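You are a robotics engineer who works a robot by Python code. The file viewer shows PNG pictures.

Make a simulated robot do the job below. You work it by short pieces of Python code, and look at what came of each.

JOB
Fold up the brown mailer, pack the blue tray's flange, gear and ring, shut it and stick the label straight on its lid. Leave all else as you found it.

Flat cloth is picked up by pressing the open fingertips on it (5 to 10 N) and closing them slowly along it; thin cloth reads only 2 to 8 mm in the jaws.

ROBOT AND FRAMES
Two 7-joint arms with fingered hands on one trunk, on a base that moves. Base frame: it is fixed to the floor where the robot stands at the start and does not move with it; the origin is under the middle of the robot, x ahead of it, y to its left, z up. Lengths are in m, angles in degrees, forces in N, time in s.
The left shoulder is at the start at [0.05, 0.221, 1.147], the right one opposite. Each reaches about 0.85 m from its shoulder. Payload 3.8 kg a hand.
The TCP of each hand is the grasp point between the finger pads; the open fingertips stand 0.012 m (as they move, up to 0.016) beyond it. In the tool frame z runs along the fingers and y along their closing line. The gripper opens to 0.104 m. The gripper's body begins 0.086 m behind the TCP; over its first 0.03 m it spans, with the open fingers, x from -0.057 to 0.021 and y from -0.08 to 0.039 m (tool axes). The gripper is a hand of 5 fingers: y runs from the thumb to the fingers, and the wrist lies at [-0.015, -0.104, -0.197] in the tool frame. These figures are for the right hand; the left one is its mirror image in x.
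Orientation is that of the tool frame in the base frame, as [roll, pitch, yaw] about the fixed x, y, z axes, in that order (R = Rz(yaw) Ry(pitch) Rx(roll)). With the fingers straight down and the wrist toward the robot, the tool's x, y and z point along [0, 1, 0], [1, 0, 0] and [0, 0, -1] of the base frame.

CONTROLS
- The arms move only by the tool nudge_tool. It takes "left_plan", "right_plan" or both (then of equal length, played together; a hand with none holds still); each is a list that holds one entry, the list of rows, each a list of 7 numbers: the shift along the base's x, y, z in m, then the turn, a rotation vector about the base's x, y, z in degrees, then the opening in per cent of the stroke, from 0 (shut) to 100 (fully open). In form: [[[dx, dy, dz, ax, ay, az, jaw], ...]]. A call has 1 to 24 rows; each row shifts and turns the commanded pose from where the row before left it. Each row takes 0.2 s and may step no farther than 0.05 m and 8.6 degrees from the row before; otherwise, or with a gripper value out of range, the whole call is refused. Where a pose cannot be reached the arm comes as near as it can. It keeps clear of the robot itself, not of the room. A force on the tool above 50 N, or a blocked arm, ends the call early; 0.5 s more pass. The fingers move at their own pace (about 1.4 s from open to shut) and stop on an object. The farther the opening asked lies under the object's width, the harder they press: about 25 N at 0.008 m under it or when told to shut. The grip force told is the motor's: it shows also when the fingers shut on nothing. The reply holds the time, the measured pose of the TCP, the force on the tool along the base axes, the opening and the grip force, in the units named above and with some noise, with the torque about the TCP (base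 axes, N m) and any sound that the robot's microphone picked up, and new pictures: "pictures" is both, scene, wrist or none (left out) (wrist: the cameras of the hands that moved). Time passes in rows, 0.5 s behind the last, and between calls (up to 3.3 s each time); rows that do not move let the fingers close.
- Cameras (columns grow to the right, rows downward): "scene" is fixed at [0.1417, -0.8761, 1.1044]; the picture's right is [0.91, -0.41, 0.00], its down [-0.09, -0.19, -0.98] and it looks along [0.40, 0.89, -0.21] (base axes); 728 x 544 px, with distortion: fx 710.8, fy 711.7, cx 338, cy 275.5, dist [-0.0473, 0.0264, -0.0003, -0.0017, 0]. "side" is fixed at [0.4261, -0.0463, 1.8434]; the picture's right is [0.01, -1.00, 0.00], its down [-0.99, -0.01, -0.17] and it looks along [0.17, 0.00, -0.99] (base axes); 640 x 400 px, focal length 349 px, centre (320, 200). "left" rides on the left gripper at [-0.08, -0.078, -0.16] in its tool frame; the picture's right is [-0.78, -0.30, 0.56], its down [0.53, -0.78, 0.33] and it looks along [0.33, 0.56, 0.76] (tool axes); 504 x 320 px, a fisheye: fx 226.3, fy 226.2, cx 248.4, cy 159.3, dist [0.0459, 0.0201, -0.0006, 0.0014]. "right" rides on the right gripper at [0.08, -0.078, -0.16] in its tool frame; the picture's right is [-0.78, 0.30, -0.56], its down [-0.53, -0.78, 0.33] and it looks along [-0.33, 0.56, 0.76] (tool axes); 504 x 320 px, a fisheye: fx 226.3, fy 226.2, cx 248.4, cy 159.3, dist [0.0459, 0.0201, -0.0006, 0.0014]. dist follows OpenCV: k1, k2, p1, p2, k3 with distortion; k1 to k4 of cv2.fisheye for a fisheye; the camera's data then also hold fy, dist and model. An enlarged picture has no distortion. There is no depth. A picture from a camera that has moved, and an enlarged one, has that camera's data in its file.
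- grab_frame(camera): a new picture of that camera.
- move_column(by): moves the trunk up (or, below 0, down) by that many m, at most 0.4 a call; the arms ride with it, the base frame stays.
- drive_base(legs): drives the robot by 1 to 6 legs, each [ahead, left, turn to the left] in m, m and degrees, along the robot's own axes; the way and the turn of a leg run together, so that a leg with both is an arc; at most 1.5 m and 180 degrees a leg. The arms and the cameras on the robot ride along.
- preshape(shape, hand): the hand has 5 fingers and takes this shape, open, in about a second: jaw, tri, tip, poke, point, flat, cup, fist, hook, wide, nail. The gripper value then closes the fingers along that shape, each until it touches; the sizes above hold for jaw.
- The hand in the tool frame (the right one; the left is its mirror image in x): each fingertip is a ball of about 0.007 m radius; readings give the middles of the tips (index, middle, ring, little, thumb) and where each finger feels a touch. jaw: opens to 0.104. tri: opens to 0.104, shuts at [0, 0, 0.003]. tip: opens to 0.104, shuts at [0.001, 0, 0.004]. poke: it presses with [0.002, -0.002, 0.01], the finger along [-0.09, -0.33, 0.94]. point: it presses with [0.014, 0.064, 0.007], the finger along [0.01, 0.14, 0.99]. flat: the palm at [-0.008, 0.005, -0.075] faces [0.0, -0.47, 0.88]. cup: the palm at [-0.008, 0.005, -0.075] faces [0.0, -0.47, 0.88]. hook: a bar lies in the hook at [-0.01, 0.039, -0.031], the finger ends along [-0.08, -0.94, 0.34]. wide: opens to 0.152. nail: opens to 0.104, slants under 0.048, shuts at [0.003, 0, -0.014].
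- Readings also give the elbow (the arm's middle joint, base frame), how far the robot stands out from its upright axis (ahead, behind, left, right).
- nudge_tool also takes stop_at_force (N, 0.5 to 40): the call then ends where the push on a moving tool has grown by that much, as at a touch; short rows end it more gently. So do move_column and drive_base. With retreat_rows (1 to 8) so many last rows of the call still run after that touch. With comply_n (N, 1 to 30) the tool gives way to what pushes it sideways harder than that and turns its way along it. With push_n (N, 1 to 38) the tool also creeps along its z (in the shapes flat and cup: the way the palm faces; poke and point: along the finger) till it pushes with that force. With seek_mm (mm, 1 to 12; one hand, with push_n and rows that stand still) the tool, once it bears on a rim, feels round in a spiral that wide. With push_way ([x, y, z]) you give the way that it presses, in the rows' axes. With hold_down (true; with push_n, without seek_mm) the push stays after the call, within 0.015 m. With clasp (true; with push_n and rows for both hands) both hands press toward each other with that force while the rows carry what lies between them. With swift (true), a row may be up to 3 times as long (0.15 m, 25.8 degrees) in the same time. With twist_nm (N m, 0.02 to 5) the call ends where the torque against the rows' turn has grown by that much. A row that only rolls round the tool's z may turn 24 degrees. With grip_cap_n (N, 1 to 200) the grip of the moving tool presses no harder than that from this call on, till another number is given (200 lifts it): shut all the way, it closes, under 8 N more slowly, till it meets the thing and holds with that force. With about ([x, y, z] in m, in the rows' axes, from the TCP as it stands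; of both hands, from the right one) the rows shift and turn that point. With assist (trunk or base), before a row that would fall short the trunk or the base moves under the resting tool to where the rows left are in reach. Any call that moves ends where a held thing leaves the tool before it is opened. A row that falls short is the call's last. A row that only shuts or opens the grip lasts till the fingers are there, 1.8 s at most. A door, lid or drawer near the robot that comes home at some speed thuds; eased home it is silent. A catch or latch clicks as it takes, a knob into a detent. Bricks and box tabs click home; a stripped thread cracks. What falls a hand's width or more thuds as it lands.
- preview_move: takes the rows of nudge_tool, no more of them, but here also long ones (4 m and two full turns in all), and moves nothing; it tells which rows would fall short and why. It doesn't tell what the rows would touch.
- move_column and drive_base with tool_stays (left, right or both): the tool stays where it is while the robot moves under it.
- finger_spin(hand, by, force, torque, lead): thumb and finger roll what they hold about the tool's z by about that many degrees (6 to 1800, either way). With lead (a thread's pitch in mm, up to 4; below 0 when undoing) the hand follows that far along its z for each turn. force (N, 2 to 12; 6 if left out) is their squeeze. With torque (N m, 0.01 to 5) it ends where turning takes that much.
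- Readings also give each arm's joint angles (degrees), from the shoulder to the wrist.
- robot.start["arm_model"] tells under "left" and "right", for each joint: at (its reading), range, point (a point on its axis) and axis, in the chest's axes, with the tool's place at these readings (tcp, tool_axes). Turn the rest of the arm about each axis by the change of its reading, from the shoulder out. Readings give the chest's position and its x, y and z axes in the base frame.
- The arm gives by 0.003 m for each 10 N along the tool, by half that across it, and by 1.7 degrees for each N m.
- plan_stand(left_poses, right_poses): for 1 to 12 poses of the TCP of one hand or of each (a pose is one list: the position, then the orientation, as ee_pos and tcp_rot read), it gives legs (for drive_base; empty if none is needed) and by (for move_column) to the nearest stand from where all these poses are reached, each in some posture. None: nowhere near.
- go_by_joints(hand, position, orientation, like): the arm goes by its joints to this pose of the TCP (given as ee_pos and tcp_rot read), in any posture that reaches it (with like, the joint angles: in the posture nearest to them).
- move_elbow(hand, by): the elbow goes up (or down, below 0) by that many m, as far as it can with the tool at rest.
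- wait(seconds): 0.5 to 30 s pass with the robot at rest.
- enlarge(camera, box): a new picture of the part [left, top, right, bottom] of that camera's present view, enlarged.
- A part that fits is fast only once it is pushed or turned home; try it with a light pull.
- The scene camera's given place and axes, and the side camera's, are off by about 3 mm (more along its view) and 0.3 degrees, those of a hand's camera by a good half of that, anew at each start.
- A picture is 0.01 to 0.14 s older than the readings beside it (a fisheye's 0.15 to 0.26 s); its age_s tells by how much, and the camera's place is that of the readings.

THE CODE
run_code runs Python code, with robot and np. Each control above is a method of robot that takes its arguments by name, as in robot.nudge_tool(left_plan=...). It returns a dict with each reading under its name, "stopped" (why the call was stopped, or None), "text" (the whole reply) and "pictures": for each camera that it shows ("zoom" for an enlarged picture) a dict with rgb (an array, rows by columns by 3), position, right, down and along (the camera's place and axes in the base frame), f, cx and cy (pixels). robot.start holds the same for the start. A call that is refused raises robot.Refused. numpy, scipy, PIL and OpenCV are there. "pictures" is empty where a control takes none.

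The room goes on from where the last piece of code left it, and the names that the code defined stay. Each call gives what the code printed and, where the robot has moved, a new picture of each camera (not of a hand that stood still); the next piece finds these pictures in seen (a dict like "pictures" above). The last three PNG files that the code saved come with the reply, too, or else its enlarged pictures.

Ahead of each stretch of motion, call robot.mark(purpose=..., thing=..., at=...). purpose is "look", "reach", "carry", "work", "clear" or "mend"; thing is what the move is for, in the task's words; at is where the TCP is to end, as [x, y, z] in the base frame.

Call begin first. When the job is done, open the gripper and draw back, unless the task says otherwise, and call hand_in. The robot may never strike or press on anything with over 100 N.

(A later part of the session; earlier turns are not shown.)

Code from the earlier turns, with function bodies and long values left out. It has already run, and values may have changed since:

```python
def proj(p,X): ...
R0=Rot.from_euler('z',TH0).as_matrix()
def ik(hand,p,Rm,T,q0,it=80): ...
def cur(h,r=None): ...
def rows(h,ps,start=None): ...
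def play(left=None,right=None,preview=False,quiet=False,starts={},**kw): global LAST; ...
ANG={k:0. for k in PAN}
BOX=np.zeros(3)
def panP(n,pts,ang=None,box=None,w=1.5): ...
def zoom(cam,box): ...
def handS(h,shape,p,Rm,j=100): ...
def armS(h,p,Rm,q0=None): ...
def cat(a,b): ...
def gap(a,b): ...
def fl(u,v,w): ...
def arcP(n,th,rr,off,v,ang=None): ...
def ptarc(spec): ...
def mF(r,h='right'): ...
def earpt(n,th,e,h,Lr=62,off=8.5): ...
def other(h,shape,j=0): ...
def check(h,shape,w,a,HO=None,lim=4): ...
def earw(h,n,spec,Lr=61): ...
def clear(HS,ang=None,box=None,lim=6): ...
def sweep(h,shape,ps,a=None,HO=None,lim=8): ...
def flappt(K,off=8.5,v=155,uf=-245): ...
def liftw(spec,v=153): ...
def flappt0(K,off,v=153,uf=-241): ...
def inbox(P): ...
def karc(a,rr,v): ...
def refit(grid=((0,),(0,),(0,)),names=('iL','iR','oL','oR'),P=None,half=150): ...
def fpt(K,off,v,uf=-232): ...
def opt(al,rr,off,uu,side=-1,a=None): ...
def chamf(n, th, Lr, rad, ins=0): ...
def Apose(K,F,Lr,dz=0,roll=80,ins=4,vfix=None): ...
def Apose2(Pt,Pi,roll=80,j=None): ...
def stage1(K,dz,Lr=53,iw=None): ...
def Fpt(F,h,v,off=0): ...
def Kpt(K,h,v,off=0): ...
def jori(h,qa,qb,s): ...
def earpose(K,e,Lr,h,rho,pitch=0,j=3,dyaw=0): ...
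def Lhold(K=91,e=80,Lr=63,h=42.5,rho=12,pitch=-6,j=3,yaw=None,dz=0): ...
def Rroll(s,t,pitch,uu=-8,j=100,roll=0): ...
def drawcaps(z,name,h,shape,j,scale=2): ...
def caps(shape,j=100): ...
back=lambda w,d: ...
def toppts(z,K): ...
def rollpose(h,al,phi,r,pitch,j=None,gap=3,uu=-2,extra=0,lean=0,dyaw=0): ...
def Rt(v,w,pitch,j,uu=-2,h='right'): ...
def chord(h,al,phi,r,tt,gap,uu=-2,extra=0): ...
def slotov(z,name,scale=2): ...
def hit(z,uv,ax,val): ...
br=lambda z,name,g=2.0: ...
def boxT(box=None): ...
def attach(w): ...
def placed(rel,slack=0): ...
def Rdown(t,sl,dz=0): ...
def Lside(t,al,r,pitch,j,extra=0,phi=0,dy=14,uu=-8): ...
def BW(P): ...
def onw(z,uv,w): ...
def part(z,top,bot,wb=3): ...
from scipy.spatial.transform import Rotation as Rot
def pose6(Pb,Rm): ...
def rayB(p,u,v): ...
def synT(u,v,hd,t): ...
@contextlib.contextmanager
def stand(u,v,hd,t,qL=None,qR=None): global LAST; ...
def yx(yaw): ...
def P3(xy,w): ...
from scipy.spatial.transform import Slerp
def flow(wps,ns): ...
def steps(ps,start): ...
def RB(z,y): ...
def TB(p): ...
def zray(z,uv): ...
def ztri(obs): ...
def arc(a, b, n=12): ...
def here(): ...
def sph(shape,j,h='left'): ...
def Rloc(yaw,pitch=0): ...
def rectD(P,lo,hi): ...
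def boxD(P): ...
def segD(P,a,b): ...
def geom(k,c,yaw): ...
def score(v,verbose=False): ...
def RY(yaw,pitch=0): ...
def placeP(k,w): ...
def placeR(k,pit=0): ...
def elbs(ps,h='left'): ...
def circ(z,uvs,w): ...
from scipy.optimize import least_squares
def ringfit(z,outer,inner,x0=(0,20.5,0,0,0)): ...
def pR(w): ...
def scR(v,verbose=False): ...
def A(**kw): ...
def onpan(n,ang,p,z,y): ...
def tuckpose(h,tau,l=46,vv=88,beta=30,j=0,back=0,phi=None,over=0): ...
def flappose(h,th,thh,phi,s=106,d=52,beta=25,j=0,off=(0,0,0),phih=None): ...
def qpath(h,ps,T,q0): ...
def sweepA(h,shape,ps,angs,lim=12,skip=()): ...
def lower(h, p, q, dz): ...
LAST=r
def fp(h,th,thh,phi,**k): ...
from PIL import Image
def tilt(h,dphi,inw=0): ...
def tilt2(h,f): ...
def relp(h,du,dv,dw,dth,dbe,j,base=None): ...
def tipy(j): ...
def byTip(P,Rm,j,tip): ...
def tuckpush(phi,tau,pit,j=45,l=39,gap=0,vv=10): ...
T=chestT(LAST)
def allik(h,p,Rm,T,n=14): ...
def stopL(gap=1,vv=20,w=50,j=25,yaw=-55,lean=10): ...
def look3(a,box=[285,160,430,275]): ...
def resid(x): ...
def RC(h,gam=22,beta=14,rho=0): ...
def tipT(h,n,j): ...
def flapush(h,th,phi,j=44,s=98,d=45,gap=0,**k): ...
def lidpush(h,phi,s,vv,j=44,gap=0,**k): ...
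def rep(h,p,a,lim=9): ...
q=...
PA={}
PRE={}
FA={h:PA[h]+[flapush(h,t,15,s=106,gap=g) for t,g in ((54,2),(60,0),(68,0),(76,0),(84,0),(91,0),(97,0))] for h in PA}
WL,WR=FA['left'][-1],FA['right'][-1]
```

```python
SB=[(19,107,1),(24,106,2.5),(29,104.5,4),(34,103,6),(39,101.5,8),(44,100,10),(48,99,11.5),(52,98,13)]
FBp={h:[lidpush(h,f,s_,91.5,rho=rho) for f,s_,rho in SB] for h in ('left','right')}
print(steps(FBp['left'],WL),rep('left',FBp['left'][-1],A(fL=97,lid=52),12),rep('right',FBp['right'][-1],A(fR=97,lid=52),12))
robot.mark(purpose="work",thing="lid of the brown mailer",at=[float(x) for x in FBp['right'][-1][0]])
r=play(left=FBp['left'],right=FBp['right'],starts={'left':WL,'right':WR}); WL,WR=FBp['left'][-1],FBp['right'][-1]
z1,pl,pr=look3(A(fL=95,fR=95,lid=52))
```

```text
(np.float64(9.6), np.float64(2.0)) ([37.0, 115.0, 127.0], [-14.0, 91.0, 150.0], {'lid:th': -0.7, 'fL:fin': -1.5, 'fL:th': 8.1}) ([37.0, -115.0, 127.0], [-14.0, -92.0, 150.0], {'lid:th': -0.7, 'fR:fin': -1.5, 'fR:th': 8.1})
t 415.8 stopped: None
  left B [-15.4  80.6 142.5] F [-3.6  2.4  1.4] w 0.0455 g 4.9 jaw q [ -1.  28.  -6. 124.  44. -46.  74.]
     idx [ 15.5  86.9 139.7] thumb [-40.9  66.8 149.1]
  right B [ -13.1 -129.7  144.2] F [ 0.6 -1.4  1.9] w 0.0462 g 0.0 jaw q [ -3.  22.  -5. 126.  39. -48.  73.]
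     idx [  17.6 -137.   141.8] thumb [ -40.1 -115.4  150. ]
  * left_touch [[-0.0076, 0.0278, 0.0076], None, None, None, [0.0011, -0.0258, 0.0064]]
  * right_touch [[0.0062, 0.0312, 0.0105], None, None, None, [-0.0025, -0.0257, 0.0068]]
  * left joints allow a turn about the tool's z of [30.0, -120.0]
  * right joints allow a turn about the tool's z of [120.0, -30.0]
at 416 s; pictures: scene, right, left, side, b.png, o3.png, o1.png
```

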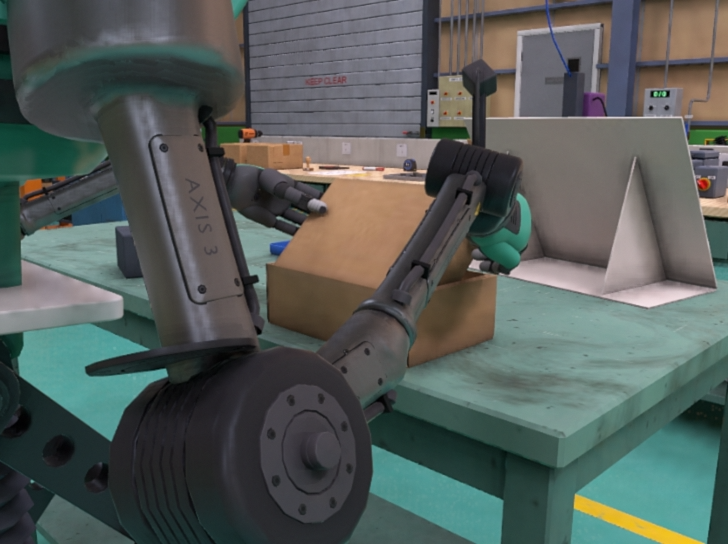

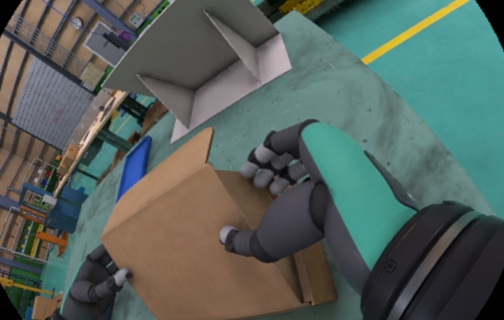

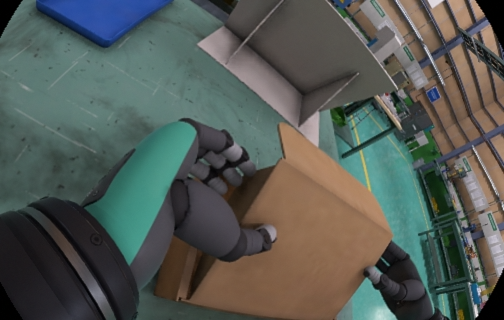

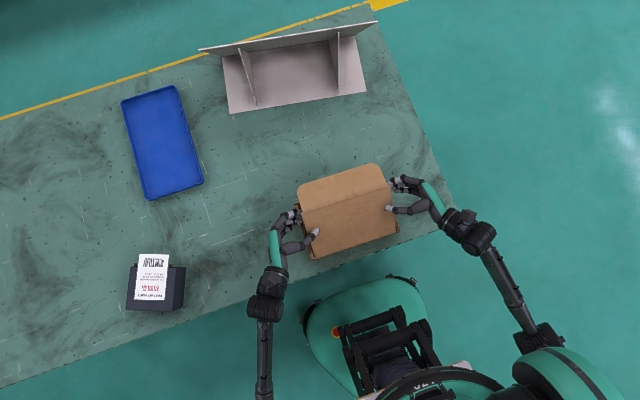

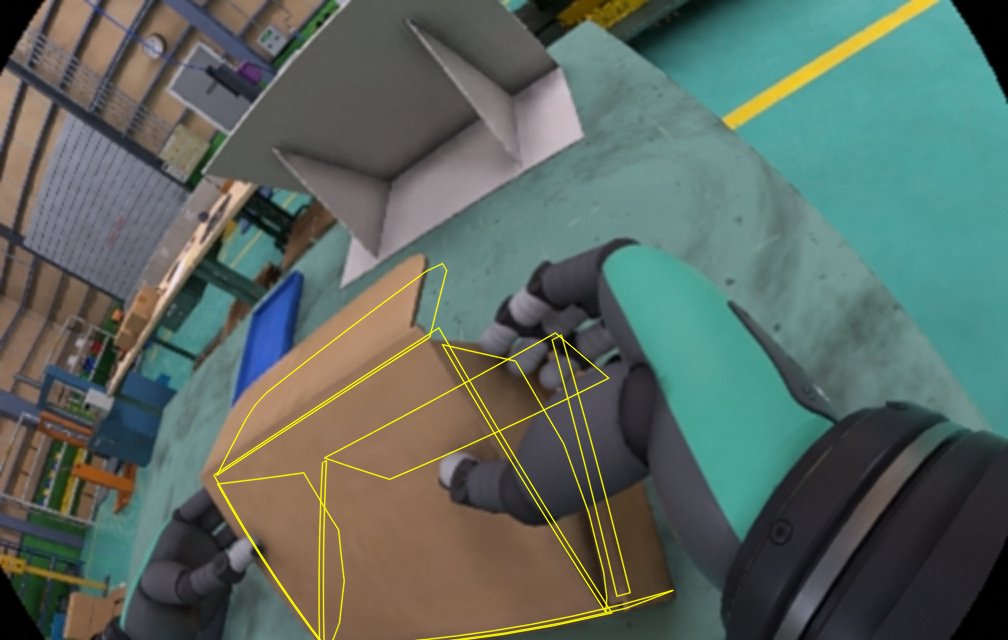

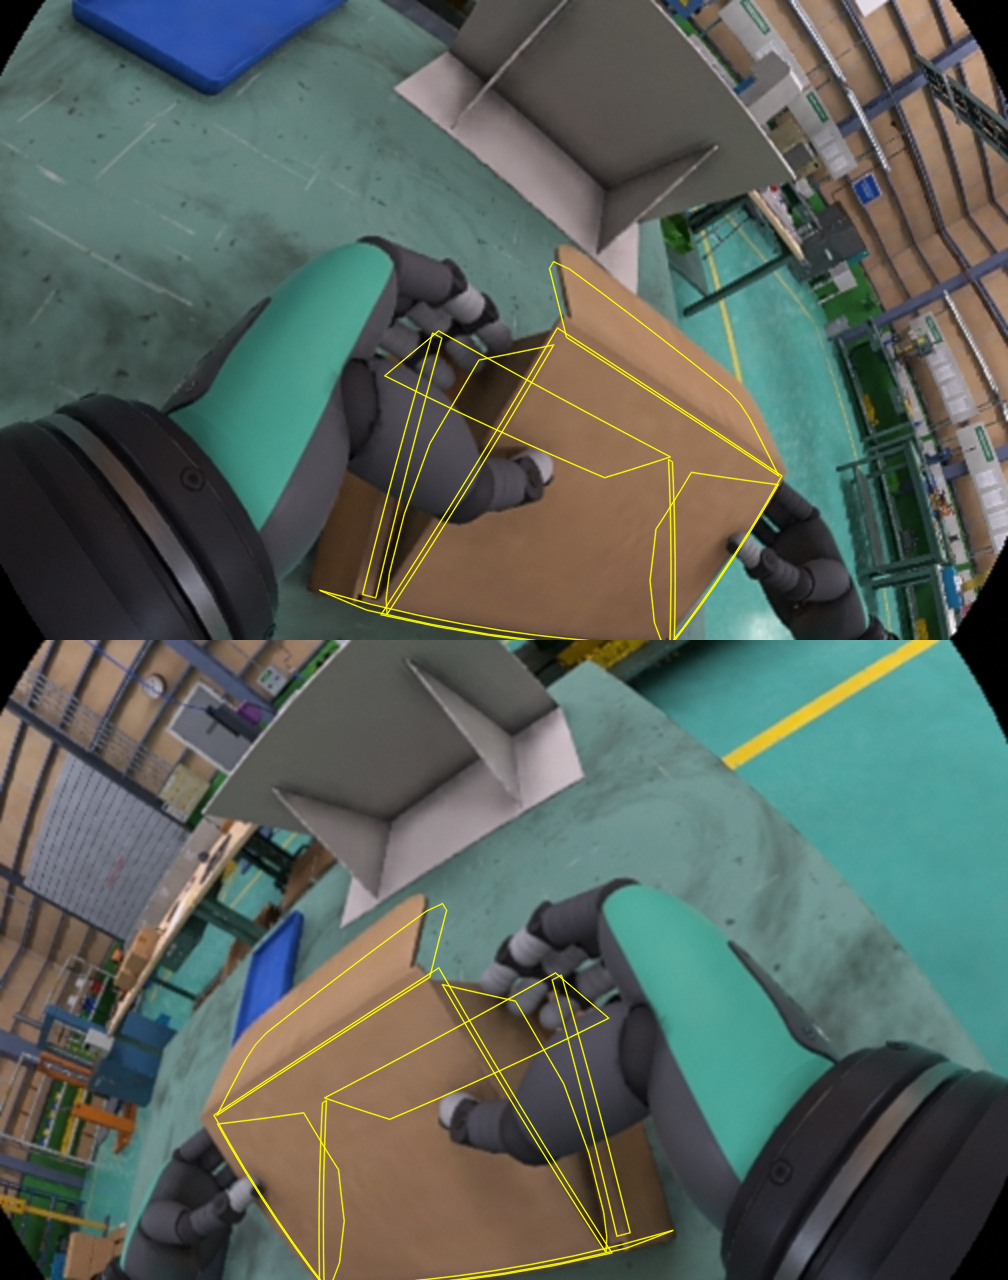

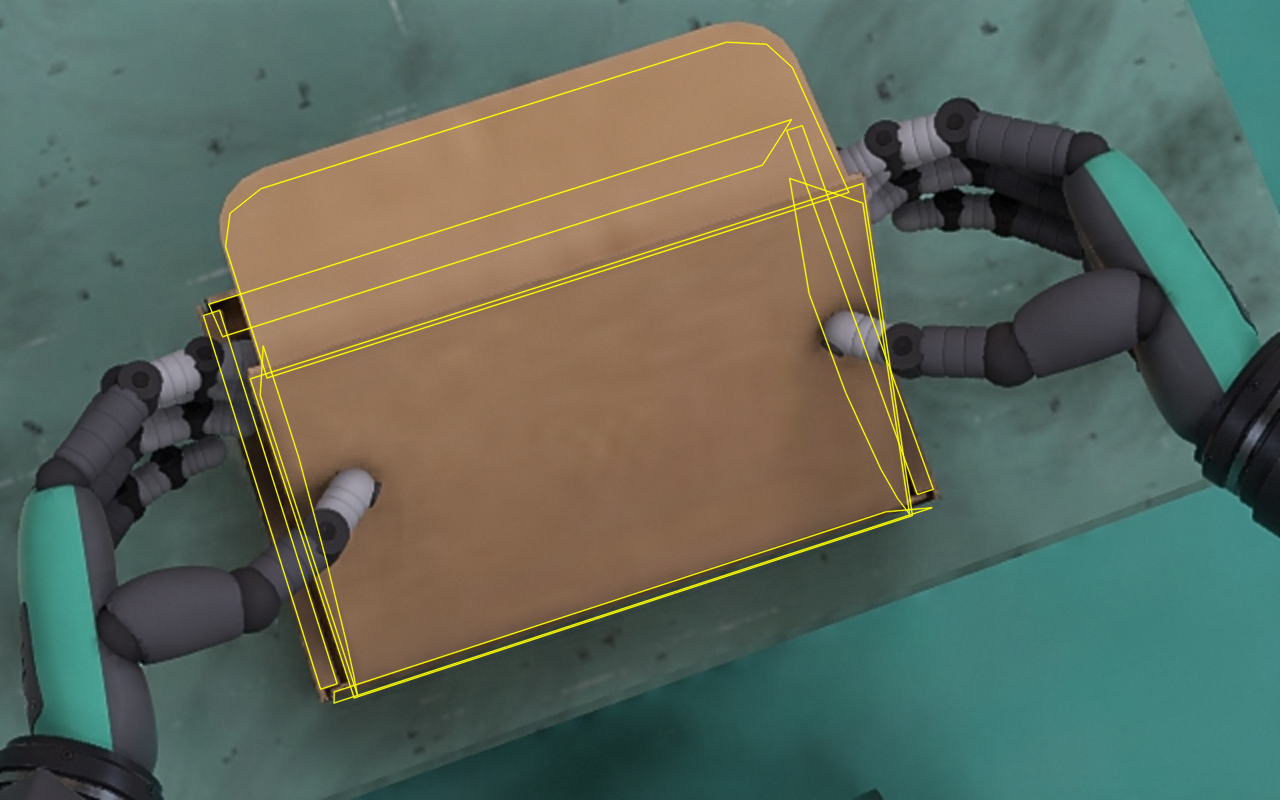

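```python
ANG.update(lid=52,fL=89,fR=89,tuck=55)
LS=[(53,98,50,11,24),(55,98,58,8,26),(57,98,66,5,28),(59,98,72,2,29),(60,98,76,0,30)]
Lp=[lidpush('left',f,s_,91.5,j=j,rho=rho,gam=g) for f,s_,j,rho,g in LS]
for p,x in zip(Lp,LS): print(rep('left',p,A(lid=x[0]),12))
def tuckpush(phi,tau,pit,j=50,l=47,gap=0,vv=0):
    P=panP('tuck',[(-304-l,vv)],A(lid=phi,tuck=tau),None,w=-7.3-gap)[0]
    return byTip(P,RY(BOX[2],pit),j,(-2.5,tipy(j),4))
pRr=tuckpush(60,55,22,gap=14); print(TB(pRr[0]))
c=TB(WR[0]); Sr=Slerp([0,1],Rot.from_matrix([WR[1],pRr[1]]))
Rp=flow([WR,(BW(c+[1,-12,5]),WR[1],50),(BW(c+[8,-28,40]),Sr([0.15])[0].as_matrix(),52),(BW([18,-125,205]),Sr([0.55])[0].as_matrix(),52),(BW(TB(pRr[0])+[0,-25,16]),Sr([0.93])[0].as_matrix(),50),pRr],[2,2,5,4,2])
Lp2=Lp+[Lp[-1]]*(len(Rp)-len(Lp))
print(steps(Lp2,WL),steps(Rp,WR))
angs=[A(lid=x[0]) for x in LS]+[A(lid=60)]*(len(Rp)-len(LS))
sweepA('left','jaw',Lp,angs,lim=12); sweepA('right','jaw',Rp,angs,lim=16); elbs(Rp,'right')
HL_=cat(handS('left','jaw',*Lp[-1]),armS('left',Lp[-1][0],Lp[-1][1])[0])
qR5=qpath('right',Rp,T,LAST['right_joint angles'])[-1][0]
for x in [(60,55,22),(60,70,24),(60,85,26),(60,106,28),(66,106,33),(71,106,37)]:
    p=tuckpush(*x); o=ik('right',p[0],p[1],T,qR5); qR5=o[0]
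    print(x,TB(p[0]).round(0),qR5.round(0),round(o[1]*1000,1),clear(handS('right','jaw',*p),A(lid=x[0],tuck=x[1]),None,16),gap(handS('right','jaw',*p),HL_))
```

```text
([44.0, 119.0, 126.0], [-13.0, 91.0, 149.0], {'lid:th': -0.7, 'fL:fin': -0.6, 'fL:th': 8.2})
([54.0, 125.0, 126.0], [-11.0, 92.0, 146.0], {'lid:th': -0.6, 'fL:fin': 8.1, 'fL:th': 7.9})
([63.0, 131.0, 126.0], [-8.0, 91.0, 144.0], {'lid:th': -0.5, 'fL:th': 7.6})
([71.0, 136.0, 127.0], [-6.0, 91.0, 141.0], {'lid:th': -0.5, 'fL:th': 7.3})
([75.0, 139.0, 129.0], [-5.0, 92.0, 140.0], {'lid:th': -0.4, 'fL:th': 7.0})
[ 39.8303 -19.9605 180.0216]
(np.float64(6.6), np.float64(3.6)) (np.float64(24.3), np.float64(7.6))
left near {'lid:th': (-0.7, 0), 'fL:fin': (-0.6, 0), 'fL:th': (7.0, 4)} err 0.0 
   qmin [ -5.  22.  -7. 121.  33. -44.  70.] qmax [ -2.  27.  -6. 124.  41. -29.  74.] dq 4.0
right near {'lid:th': (3.3, 0), 'fR:fin': (0.7, 0), 'fR:th': (9.0, 0), 'tuck:fin': (13.9, 14)} err 0.1 
   qmin [  -3.    7.  -52.   73.   40. -105.   50.] qmax [ 72.  35.  -3. 126.  51. -48.  73.] dq 8.0
2 [  3.  28.  -3. 126.  45. -56.  73.] dq 8 err 0.0 elb [-439. -395.  117.]
5 [ 24.  35. -11. 121.  51. -76.  71.] dq 7 err 0.0 elb [-354. -421.  158.]
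8 [ 45.  32. -26. 110.  51. -91.  65.] dq 6 err 0.0 elb [-277. -398.  201.]
11 [  65.   18.  -43.   89.   47. -102.   56.] dq 8 err 0.0 elb [-207. -324.  255.]
14 [  72.    7.  -52.   73.   44. -105.   50.] dq 3 err 0.0 elb [-188. -264.  284.]
(60, 55, 22) [ 35. -20. 167.] [  71.    8.  -53.   75.   44. -104.   50.] 0.0 {'lid:th': 11.9, 'tuck:fin': -0.1, 'tuck:th': 12.6} (87, 'th', 'th')
(60, 70, 24) [ 31. -20. 156.] [  70.    7.  -53.   74.   44. -104.   50.] 0.2 {'lid:th': 5.4, 'tuck:fin': -0.1, 'tuck:th': 9.2} (83, 'th', 'th')
(60, 85, 26) [ 25. -20. 147.] [  69.    7.  -53.   73.   45. -104.   50.] 0.1 {'lid:th': 1.6, 'tuck:fin': -0.1, 'tuck:th': 11.0} (79, 'th', 'th')
(60, 106, 28) [ 12. -20. 137.] [  67.    8.  -53.   75.   46. -105.   51.] 0.0 {'lid:th': 1.1, 'tuck:fin': -0.2} (75, 'th', 'th')
(66, 106, 33) [ 17. -20. 124.] [  68.    5.  -53.   66.   48. -105.   47.] 0.0 {'lid:th': 0.6, 'tuck:fin': -0.2} (76, 'th', 'th')
(71, 106, 37) [ 20. -20. 112.] [  70.    3.  -52.   59.   49. -104.   44.] 0.0 {'F:fin': 6.6, 'lid:th': 0.1, 'tuck:fin': -0.2} (77, 'th', 'th')
at 416 s; pictures: none, as the robot has not moved
```

```python
robot.mark(purpose="reach",thing="tuck of the mailer's lid",at=[float(x) for x in tuckpush(60,55,22)[0]])
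r=play(left=Lp2,right=Rp,starts={'left':WL,'right':WR}); WL,WR=Lp2[-1],Rp[-1]
ANG.update(lid=60)
z1,pl,pr=look3(ANG,[270,140,430,275])
```

```text
t 420.2 stopped: None
  left B [  5.9  93.4 139.7] F [-0.6 -0.4  0.9] w 0.0797 g 0.0 jaw q [ -6.  22.  -7. 121.  33. -29.  70.]
     idx [ 49.6 113.  144. ] thumb [-32.3  67.4 140.1]
  right B [ 37.7 -22.7 177.8] F [-0.7 -0.2  1.3] w 0.0518 g 0.0 jaw q [  75.   10.  -58.   75.   50. -102.   52.]
     idx [ 67.3 -16.5 161.8] thumb [  4.2 -22.  187.4]
  * left_touch [None, None, None, None, [0.0052, -0.0423, 0.0067]]
  * right_touch [[0.0089, 0.0347, 0.0119], None, None, None, None]
  * left joints allow a turn about the tool's z of [330.0, -130.0]
  * right joints allow a turn about the tool's z of [60.0, -90.0]
at 420 s; pictures: scene, right, left, side, b.png, o3.png, o1.png
```

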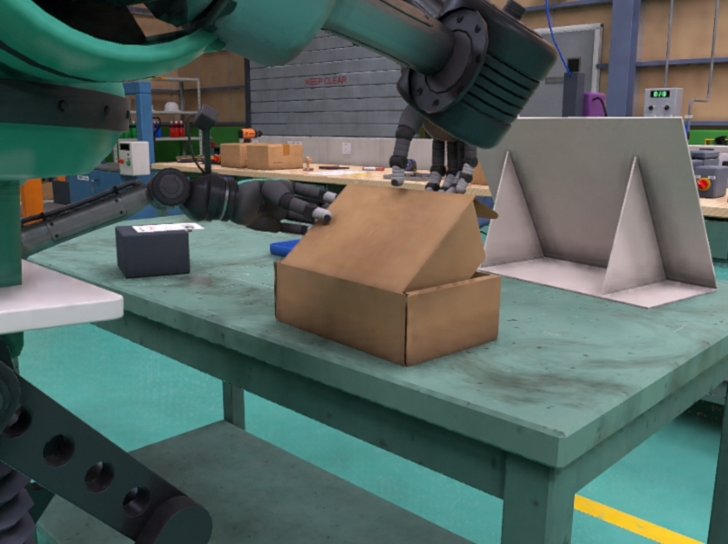

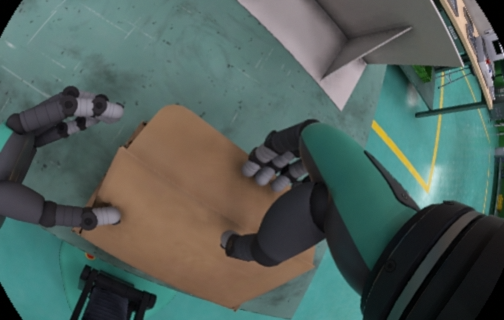

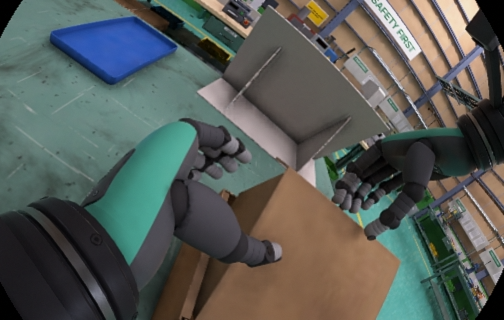

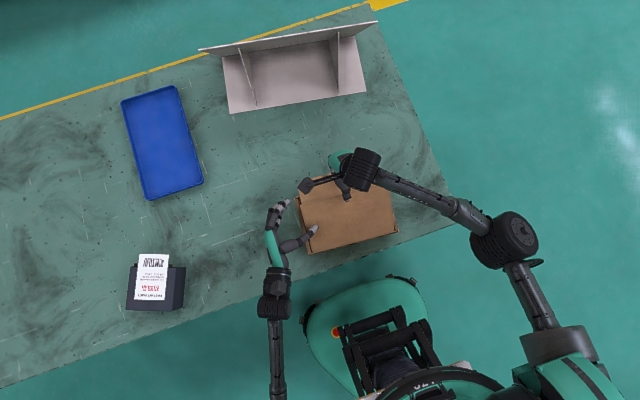

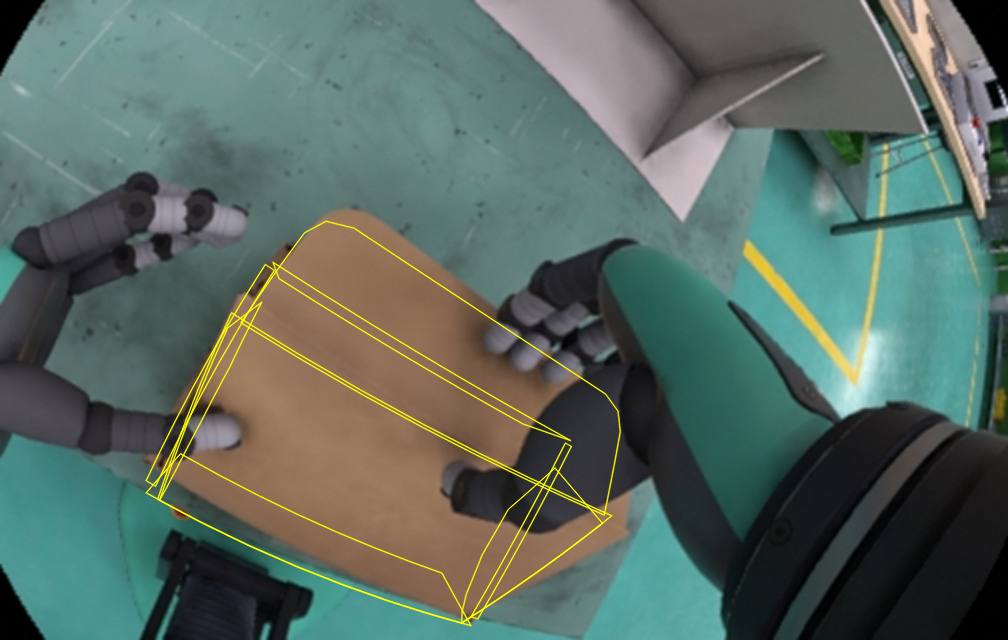

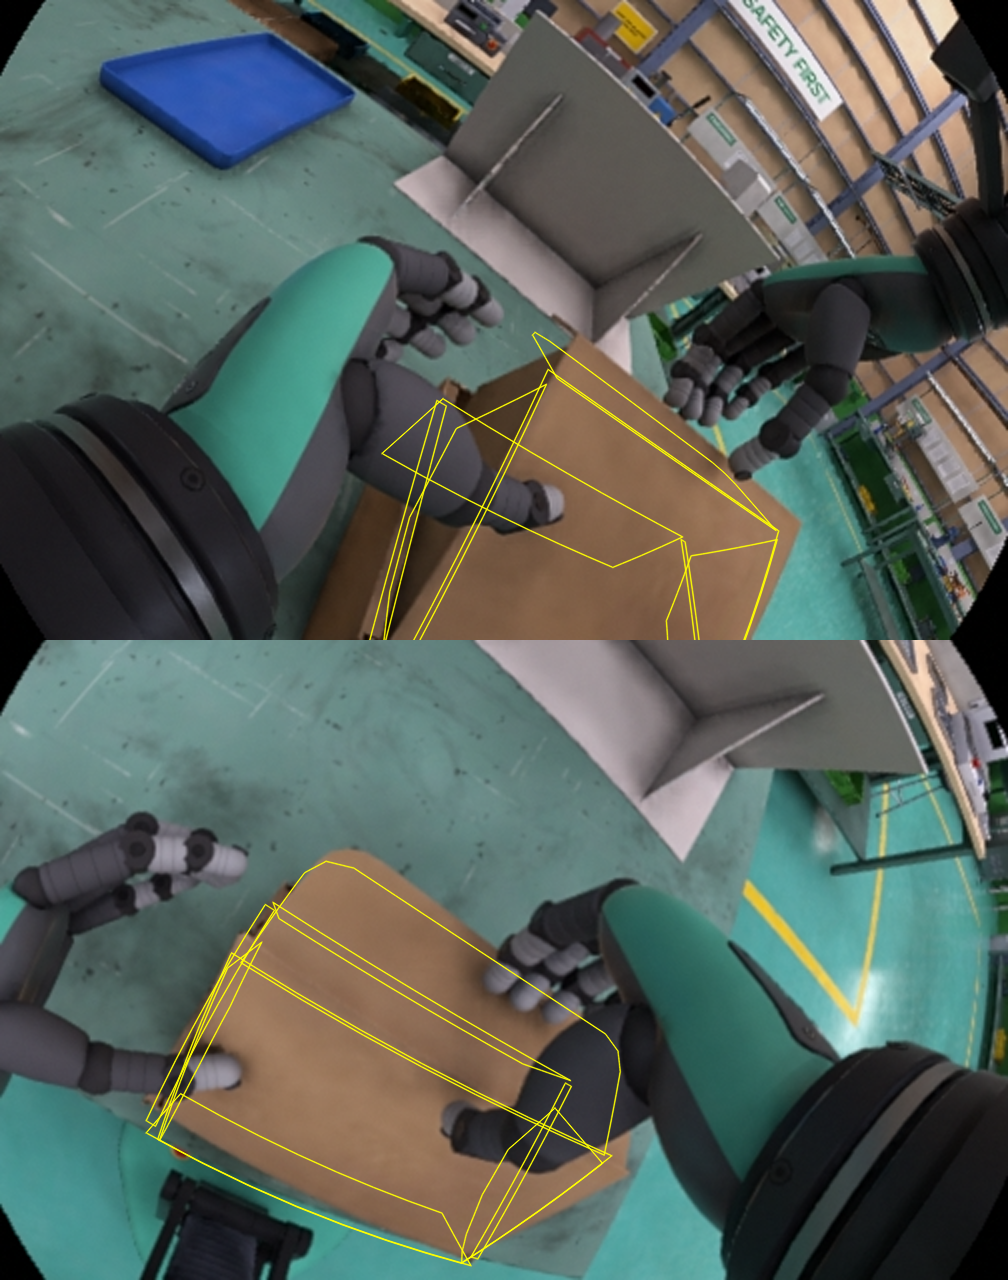

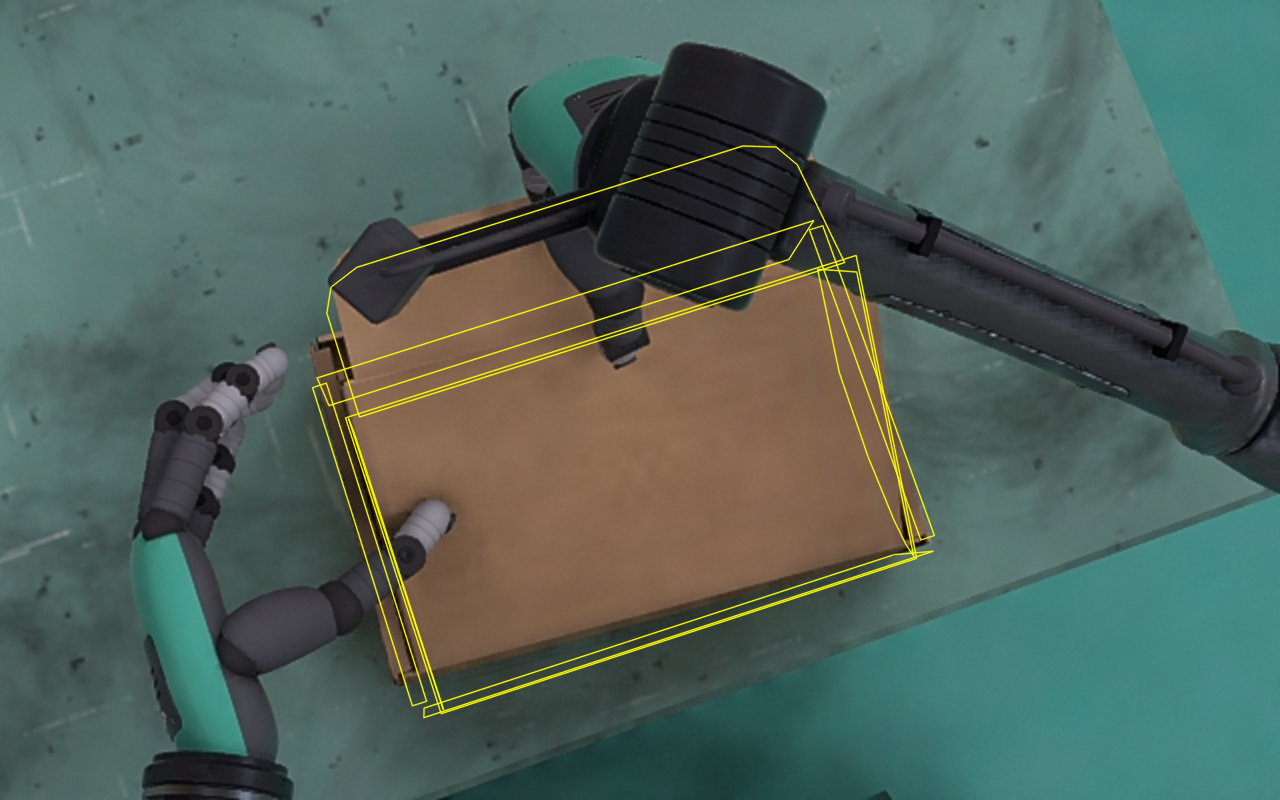

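```python
za=zoom('side',[285,185,345,262]); zb=zoom('side',[365,175,425,245]); zc=zoom('scene',[255,165,520,375])
for n,z in (('o1.png',za),('o2.png',zb),('o3.png',zc)): Image.fromarray(z['rgb']).resize((z['rgb'].shape[1]*2,z['rgb'].shape[0]*2),Image.LANCZOS).save(n)
```

```text
at 420 s; pictures: o1.png, o2.png, o3.png
```

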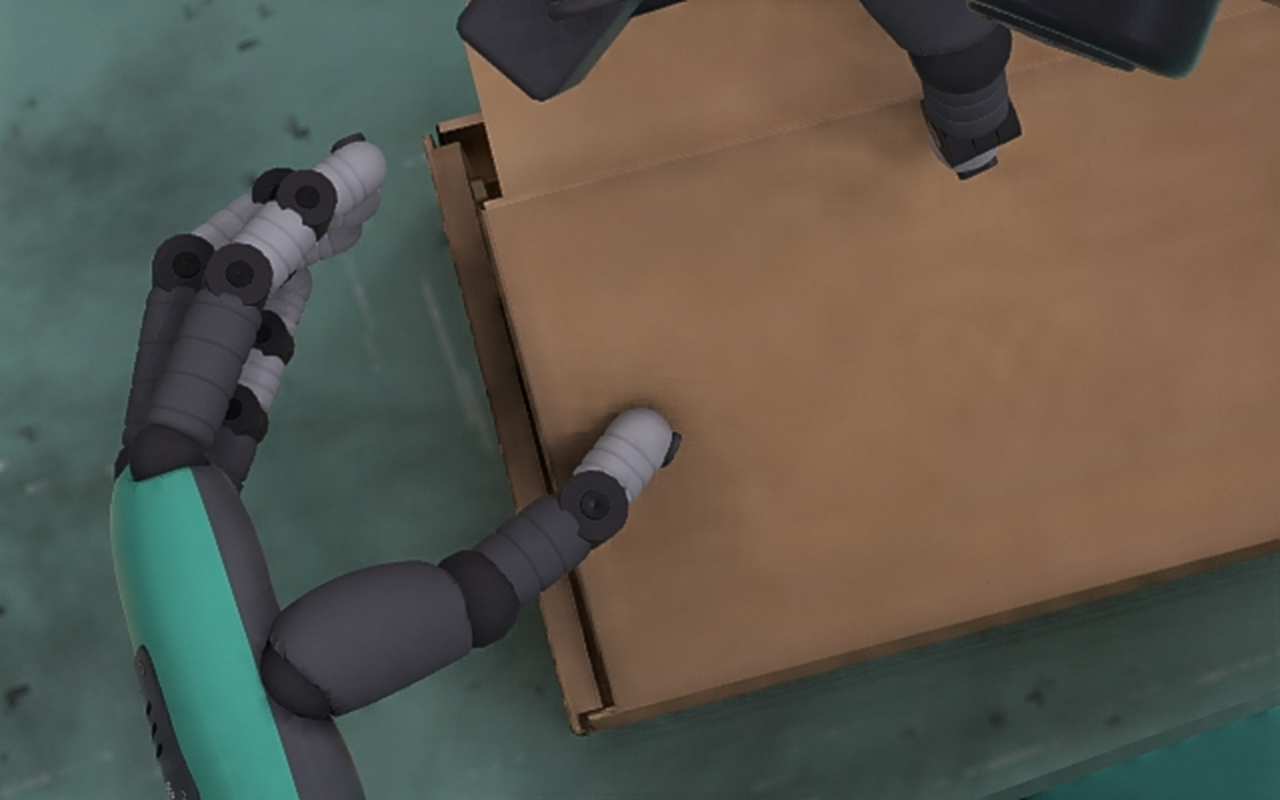

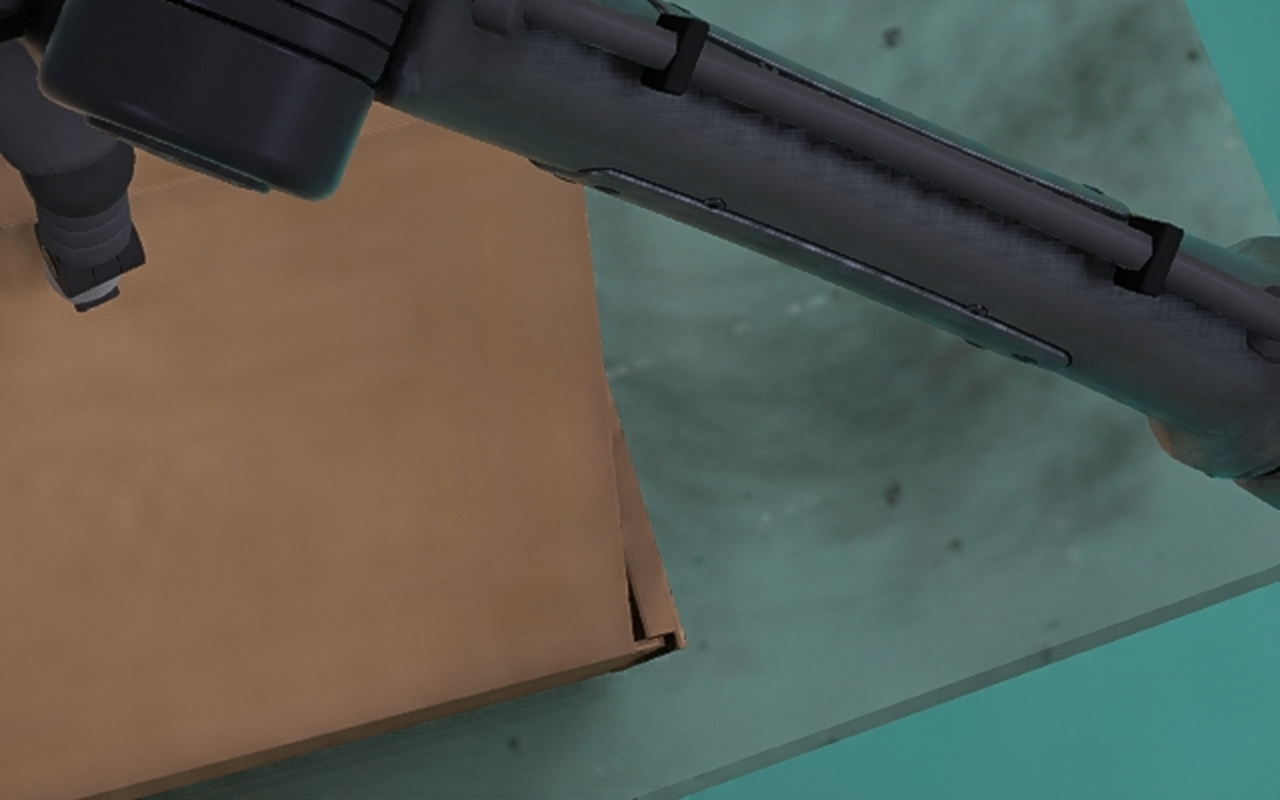

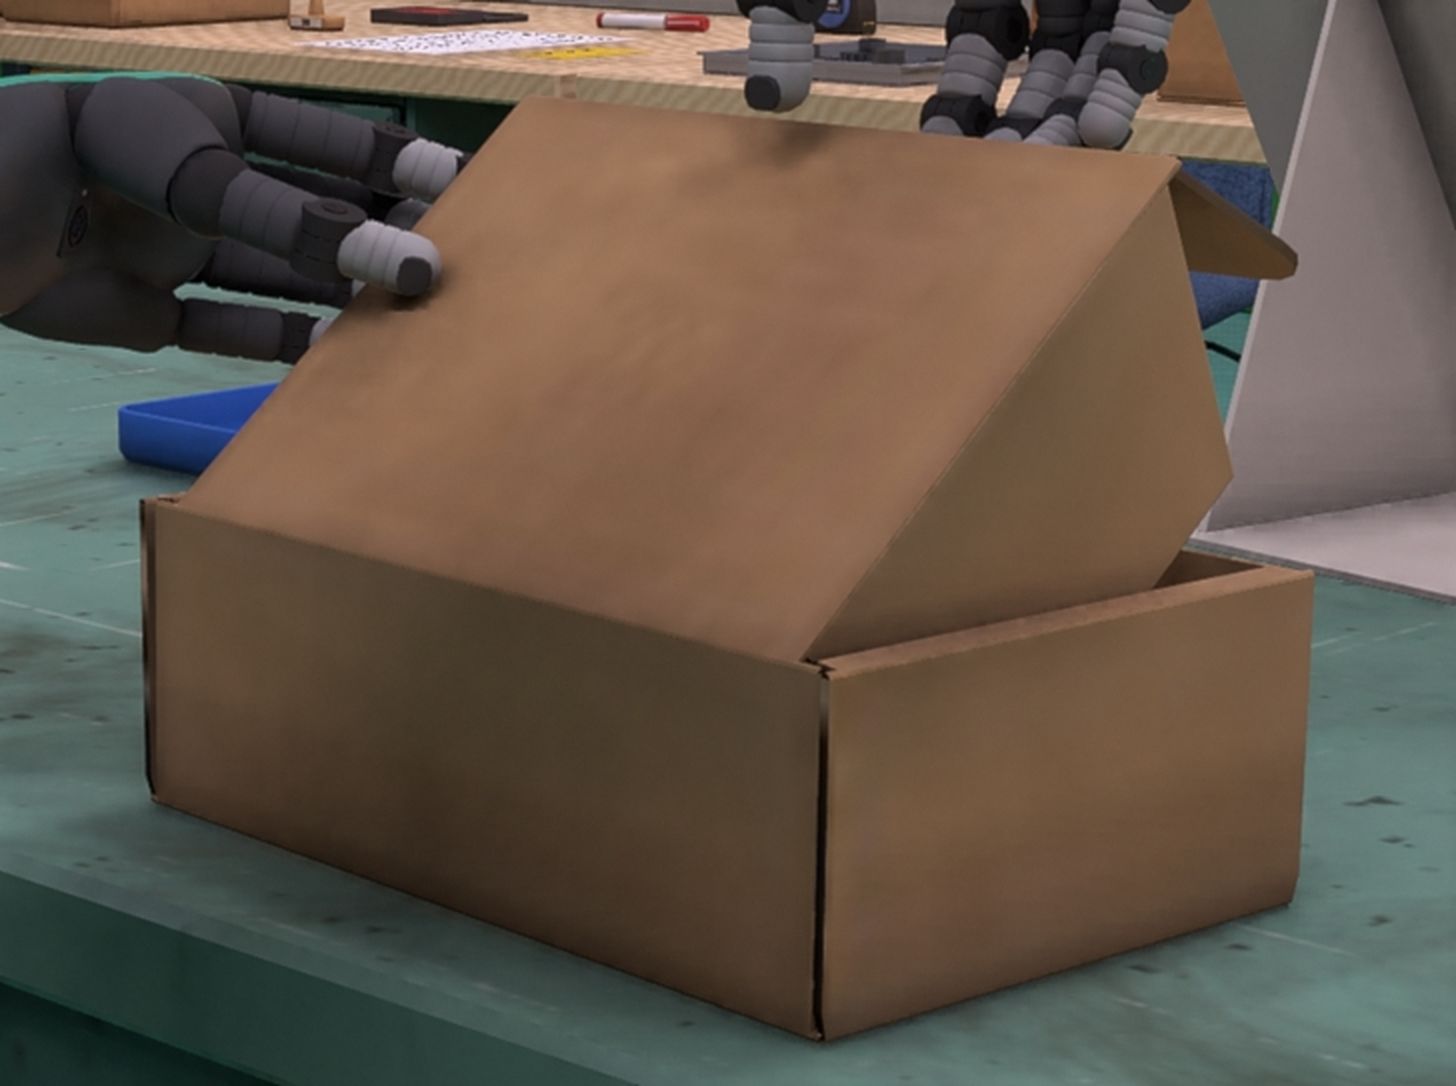

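```python
def fitpts(obs,names,x0):
    def un(x):
        a=dict(ANG); b=np.array(BOX,float)
        for n,v in zip(names,x):
            if n in('u','v','yaw'): b[('u','v','yaw').index(n)]=v
            else: a[n]=v
        return a,b
    def res(x):
        a,b=un(x); out=[]
        for p,n,pt,uv,w in obs:
            X=panP(n,[pt],a,b,w=w)[0]; d=np.linalg.norm(X-TB(p['position']))
            out+=list((np.ravel(proj(p,BW(X)))-np.array(uv))*d/p['f'])
        return out
    s=least_squares(res,x0); print(dict(zip(names,s.x.round(1))),'res mm',np.round(s.fun,1)); return un(s.x)
h2=lambda u,v:(u/2,v/2)
obs=[(za,'oL',(78,198.7),h2(427,138),1.5),(za,'oL',(-78,198.7),h2(575,733),1.5),(za,'lid',(-304,110.5),h2(484,203),0),(za,'lid',(-154.5,110.5),h2(612,709),0),(za,'F',(153.4,118.2),h2(440,127),1.5),
 (zb,'oR',(-78,-198.7),h2(684,640),1.5),(zb,'lid',(-154.5,-110.5),h2(635,643),0),
 (zc,'lid',(-304,110.5),h2(522,98),0),(zc,'lid',(-304,-110.5),h2(1175,158),0),(zc,'K',(-154.5,-118.2),h2(820,668),0),(zc,'K',(-154.5,118.2),h2(160,503),0),(zc,'oR',(78,-198.7),h2(1311,574),0),
 (zc,'floor',(-77.5,-121.5),h2(824,1038),0),(zc,'floor',(77.5,-121.5),h2(1292,900),0),(zc,'tuck',(-369,-100),h2(1296,265),0),(zc,'fR',(-273,-178),h2(1232,473),0)]
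a,b=fitpts(obs,['u','v','yaw','K','lid','tuck','F'],[-20,-23,-3,89,54,55,89])
ANG.update(a); BOX[:]=b
z1,pl,pr=look3(ANG,[270,140,430,275])
```

```text
{'u': np.float64(-18.6), 'v': np.float64(-23.8), 'yaw': np.float64(-2.7), 'K': np.float64(92.5), 'lid': np.float64(47.4), 'tuck': np.float64(68.0), 'F': np.float64(88.7)} res mm [-0.9 -0.7  0.1 -0.6 -0.8  1.8  0.8 -0.2 -1.2  0.3 -0.9  1.2 -0.8  0.4  0.3 -0.9  0.7 -0.1  0.9  1.6 -0.8  0.6  0.8  0.4 -0.4  2.1  0.   1.   1.5
  0.5  0.5  0.2]
at 420 s; pictures: b.png, o3.png, o1.png
```

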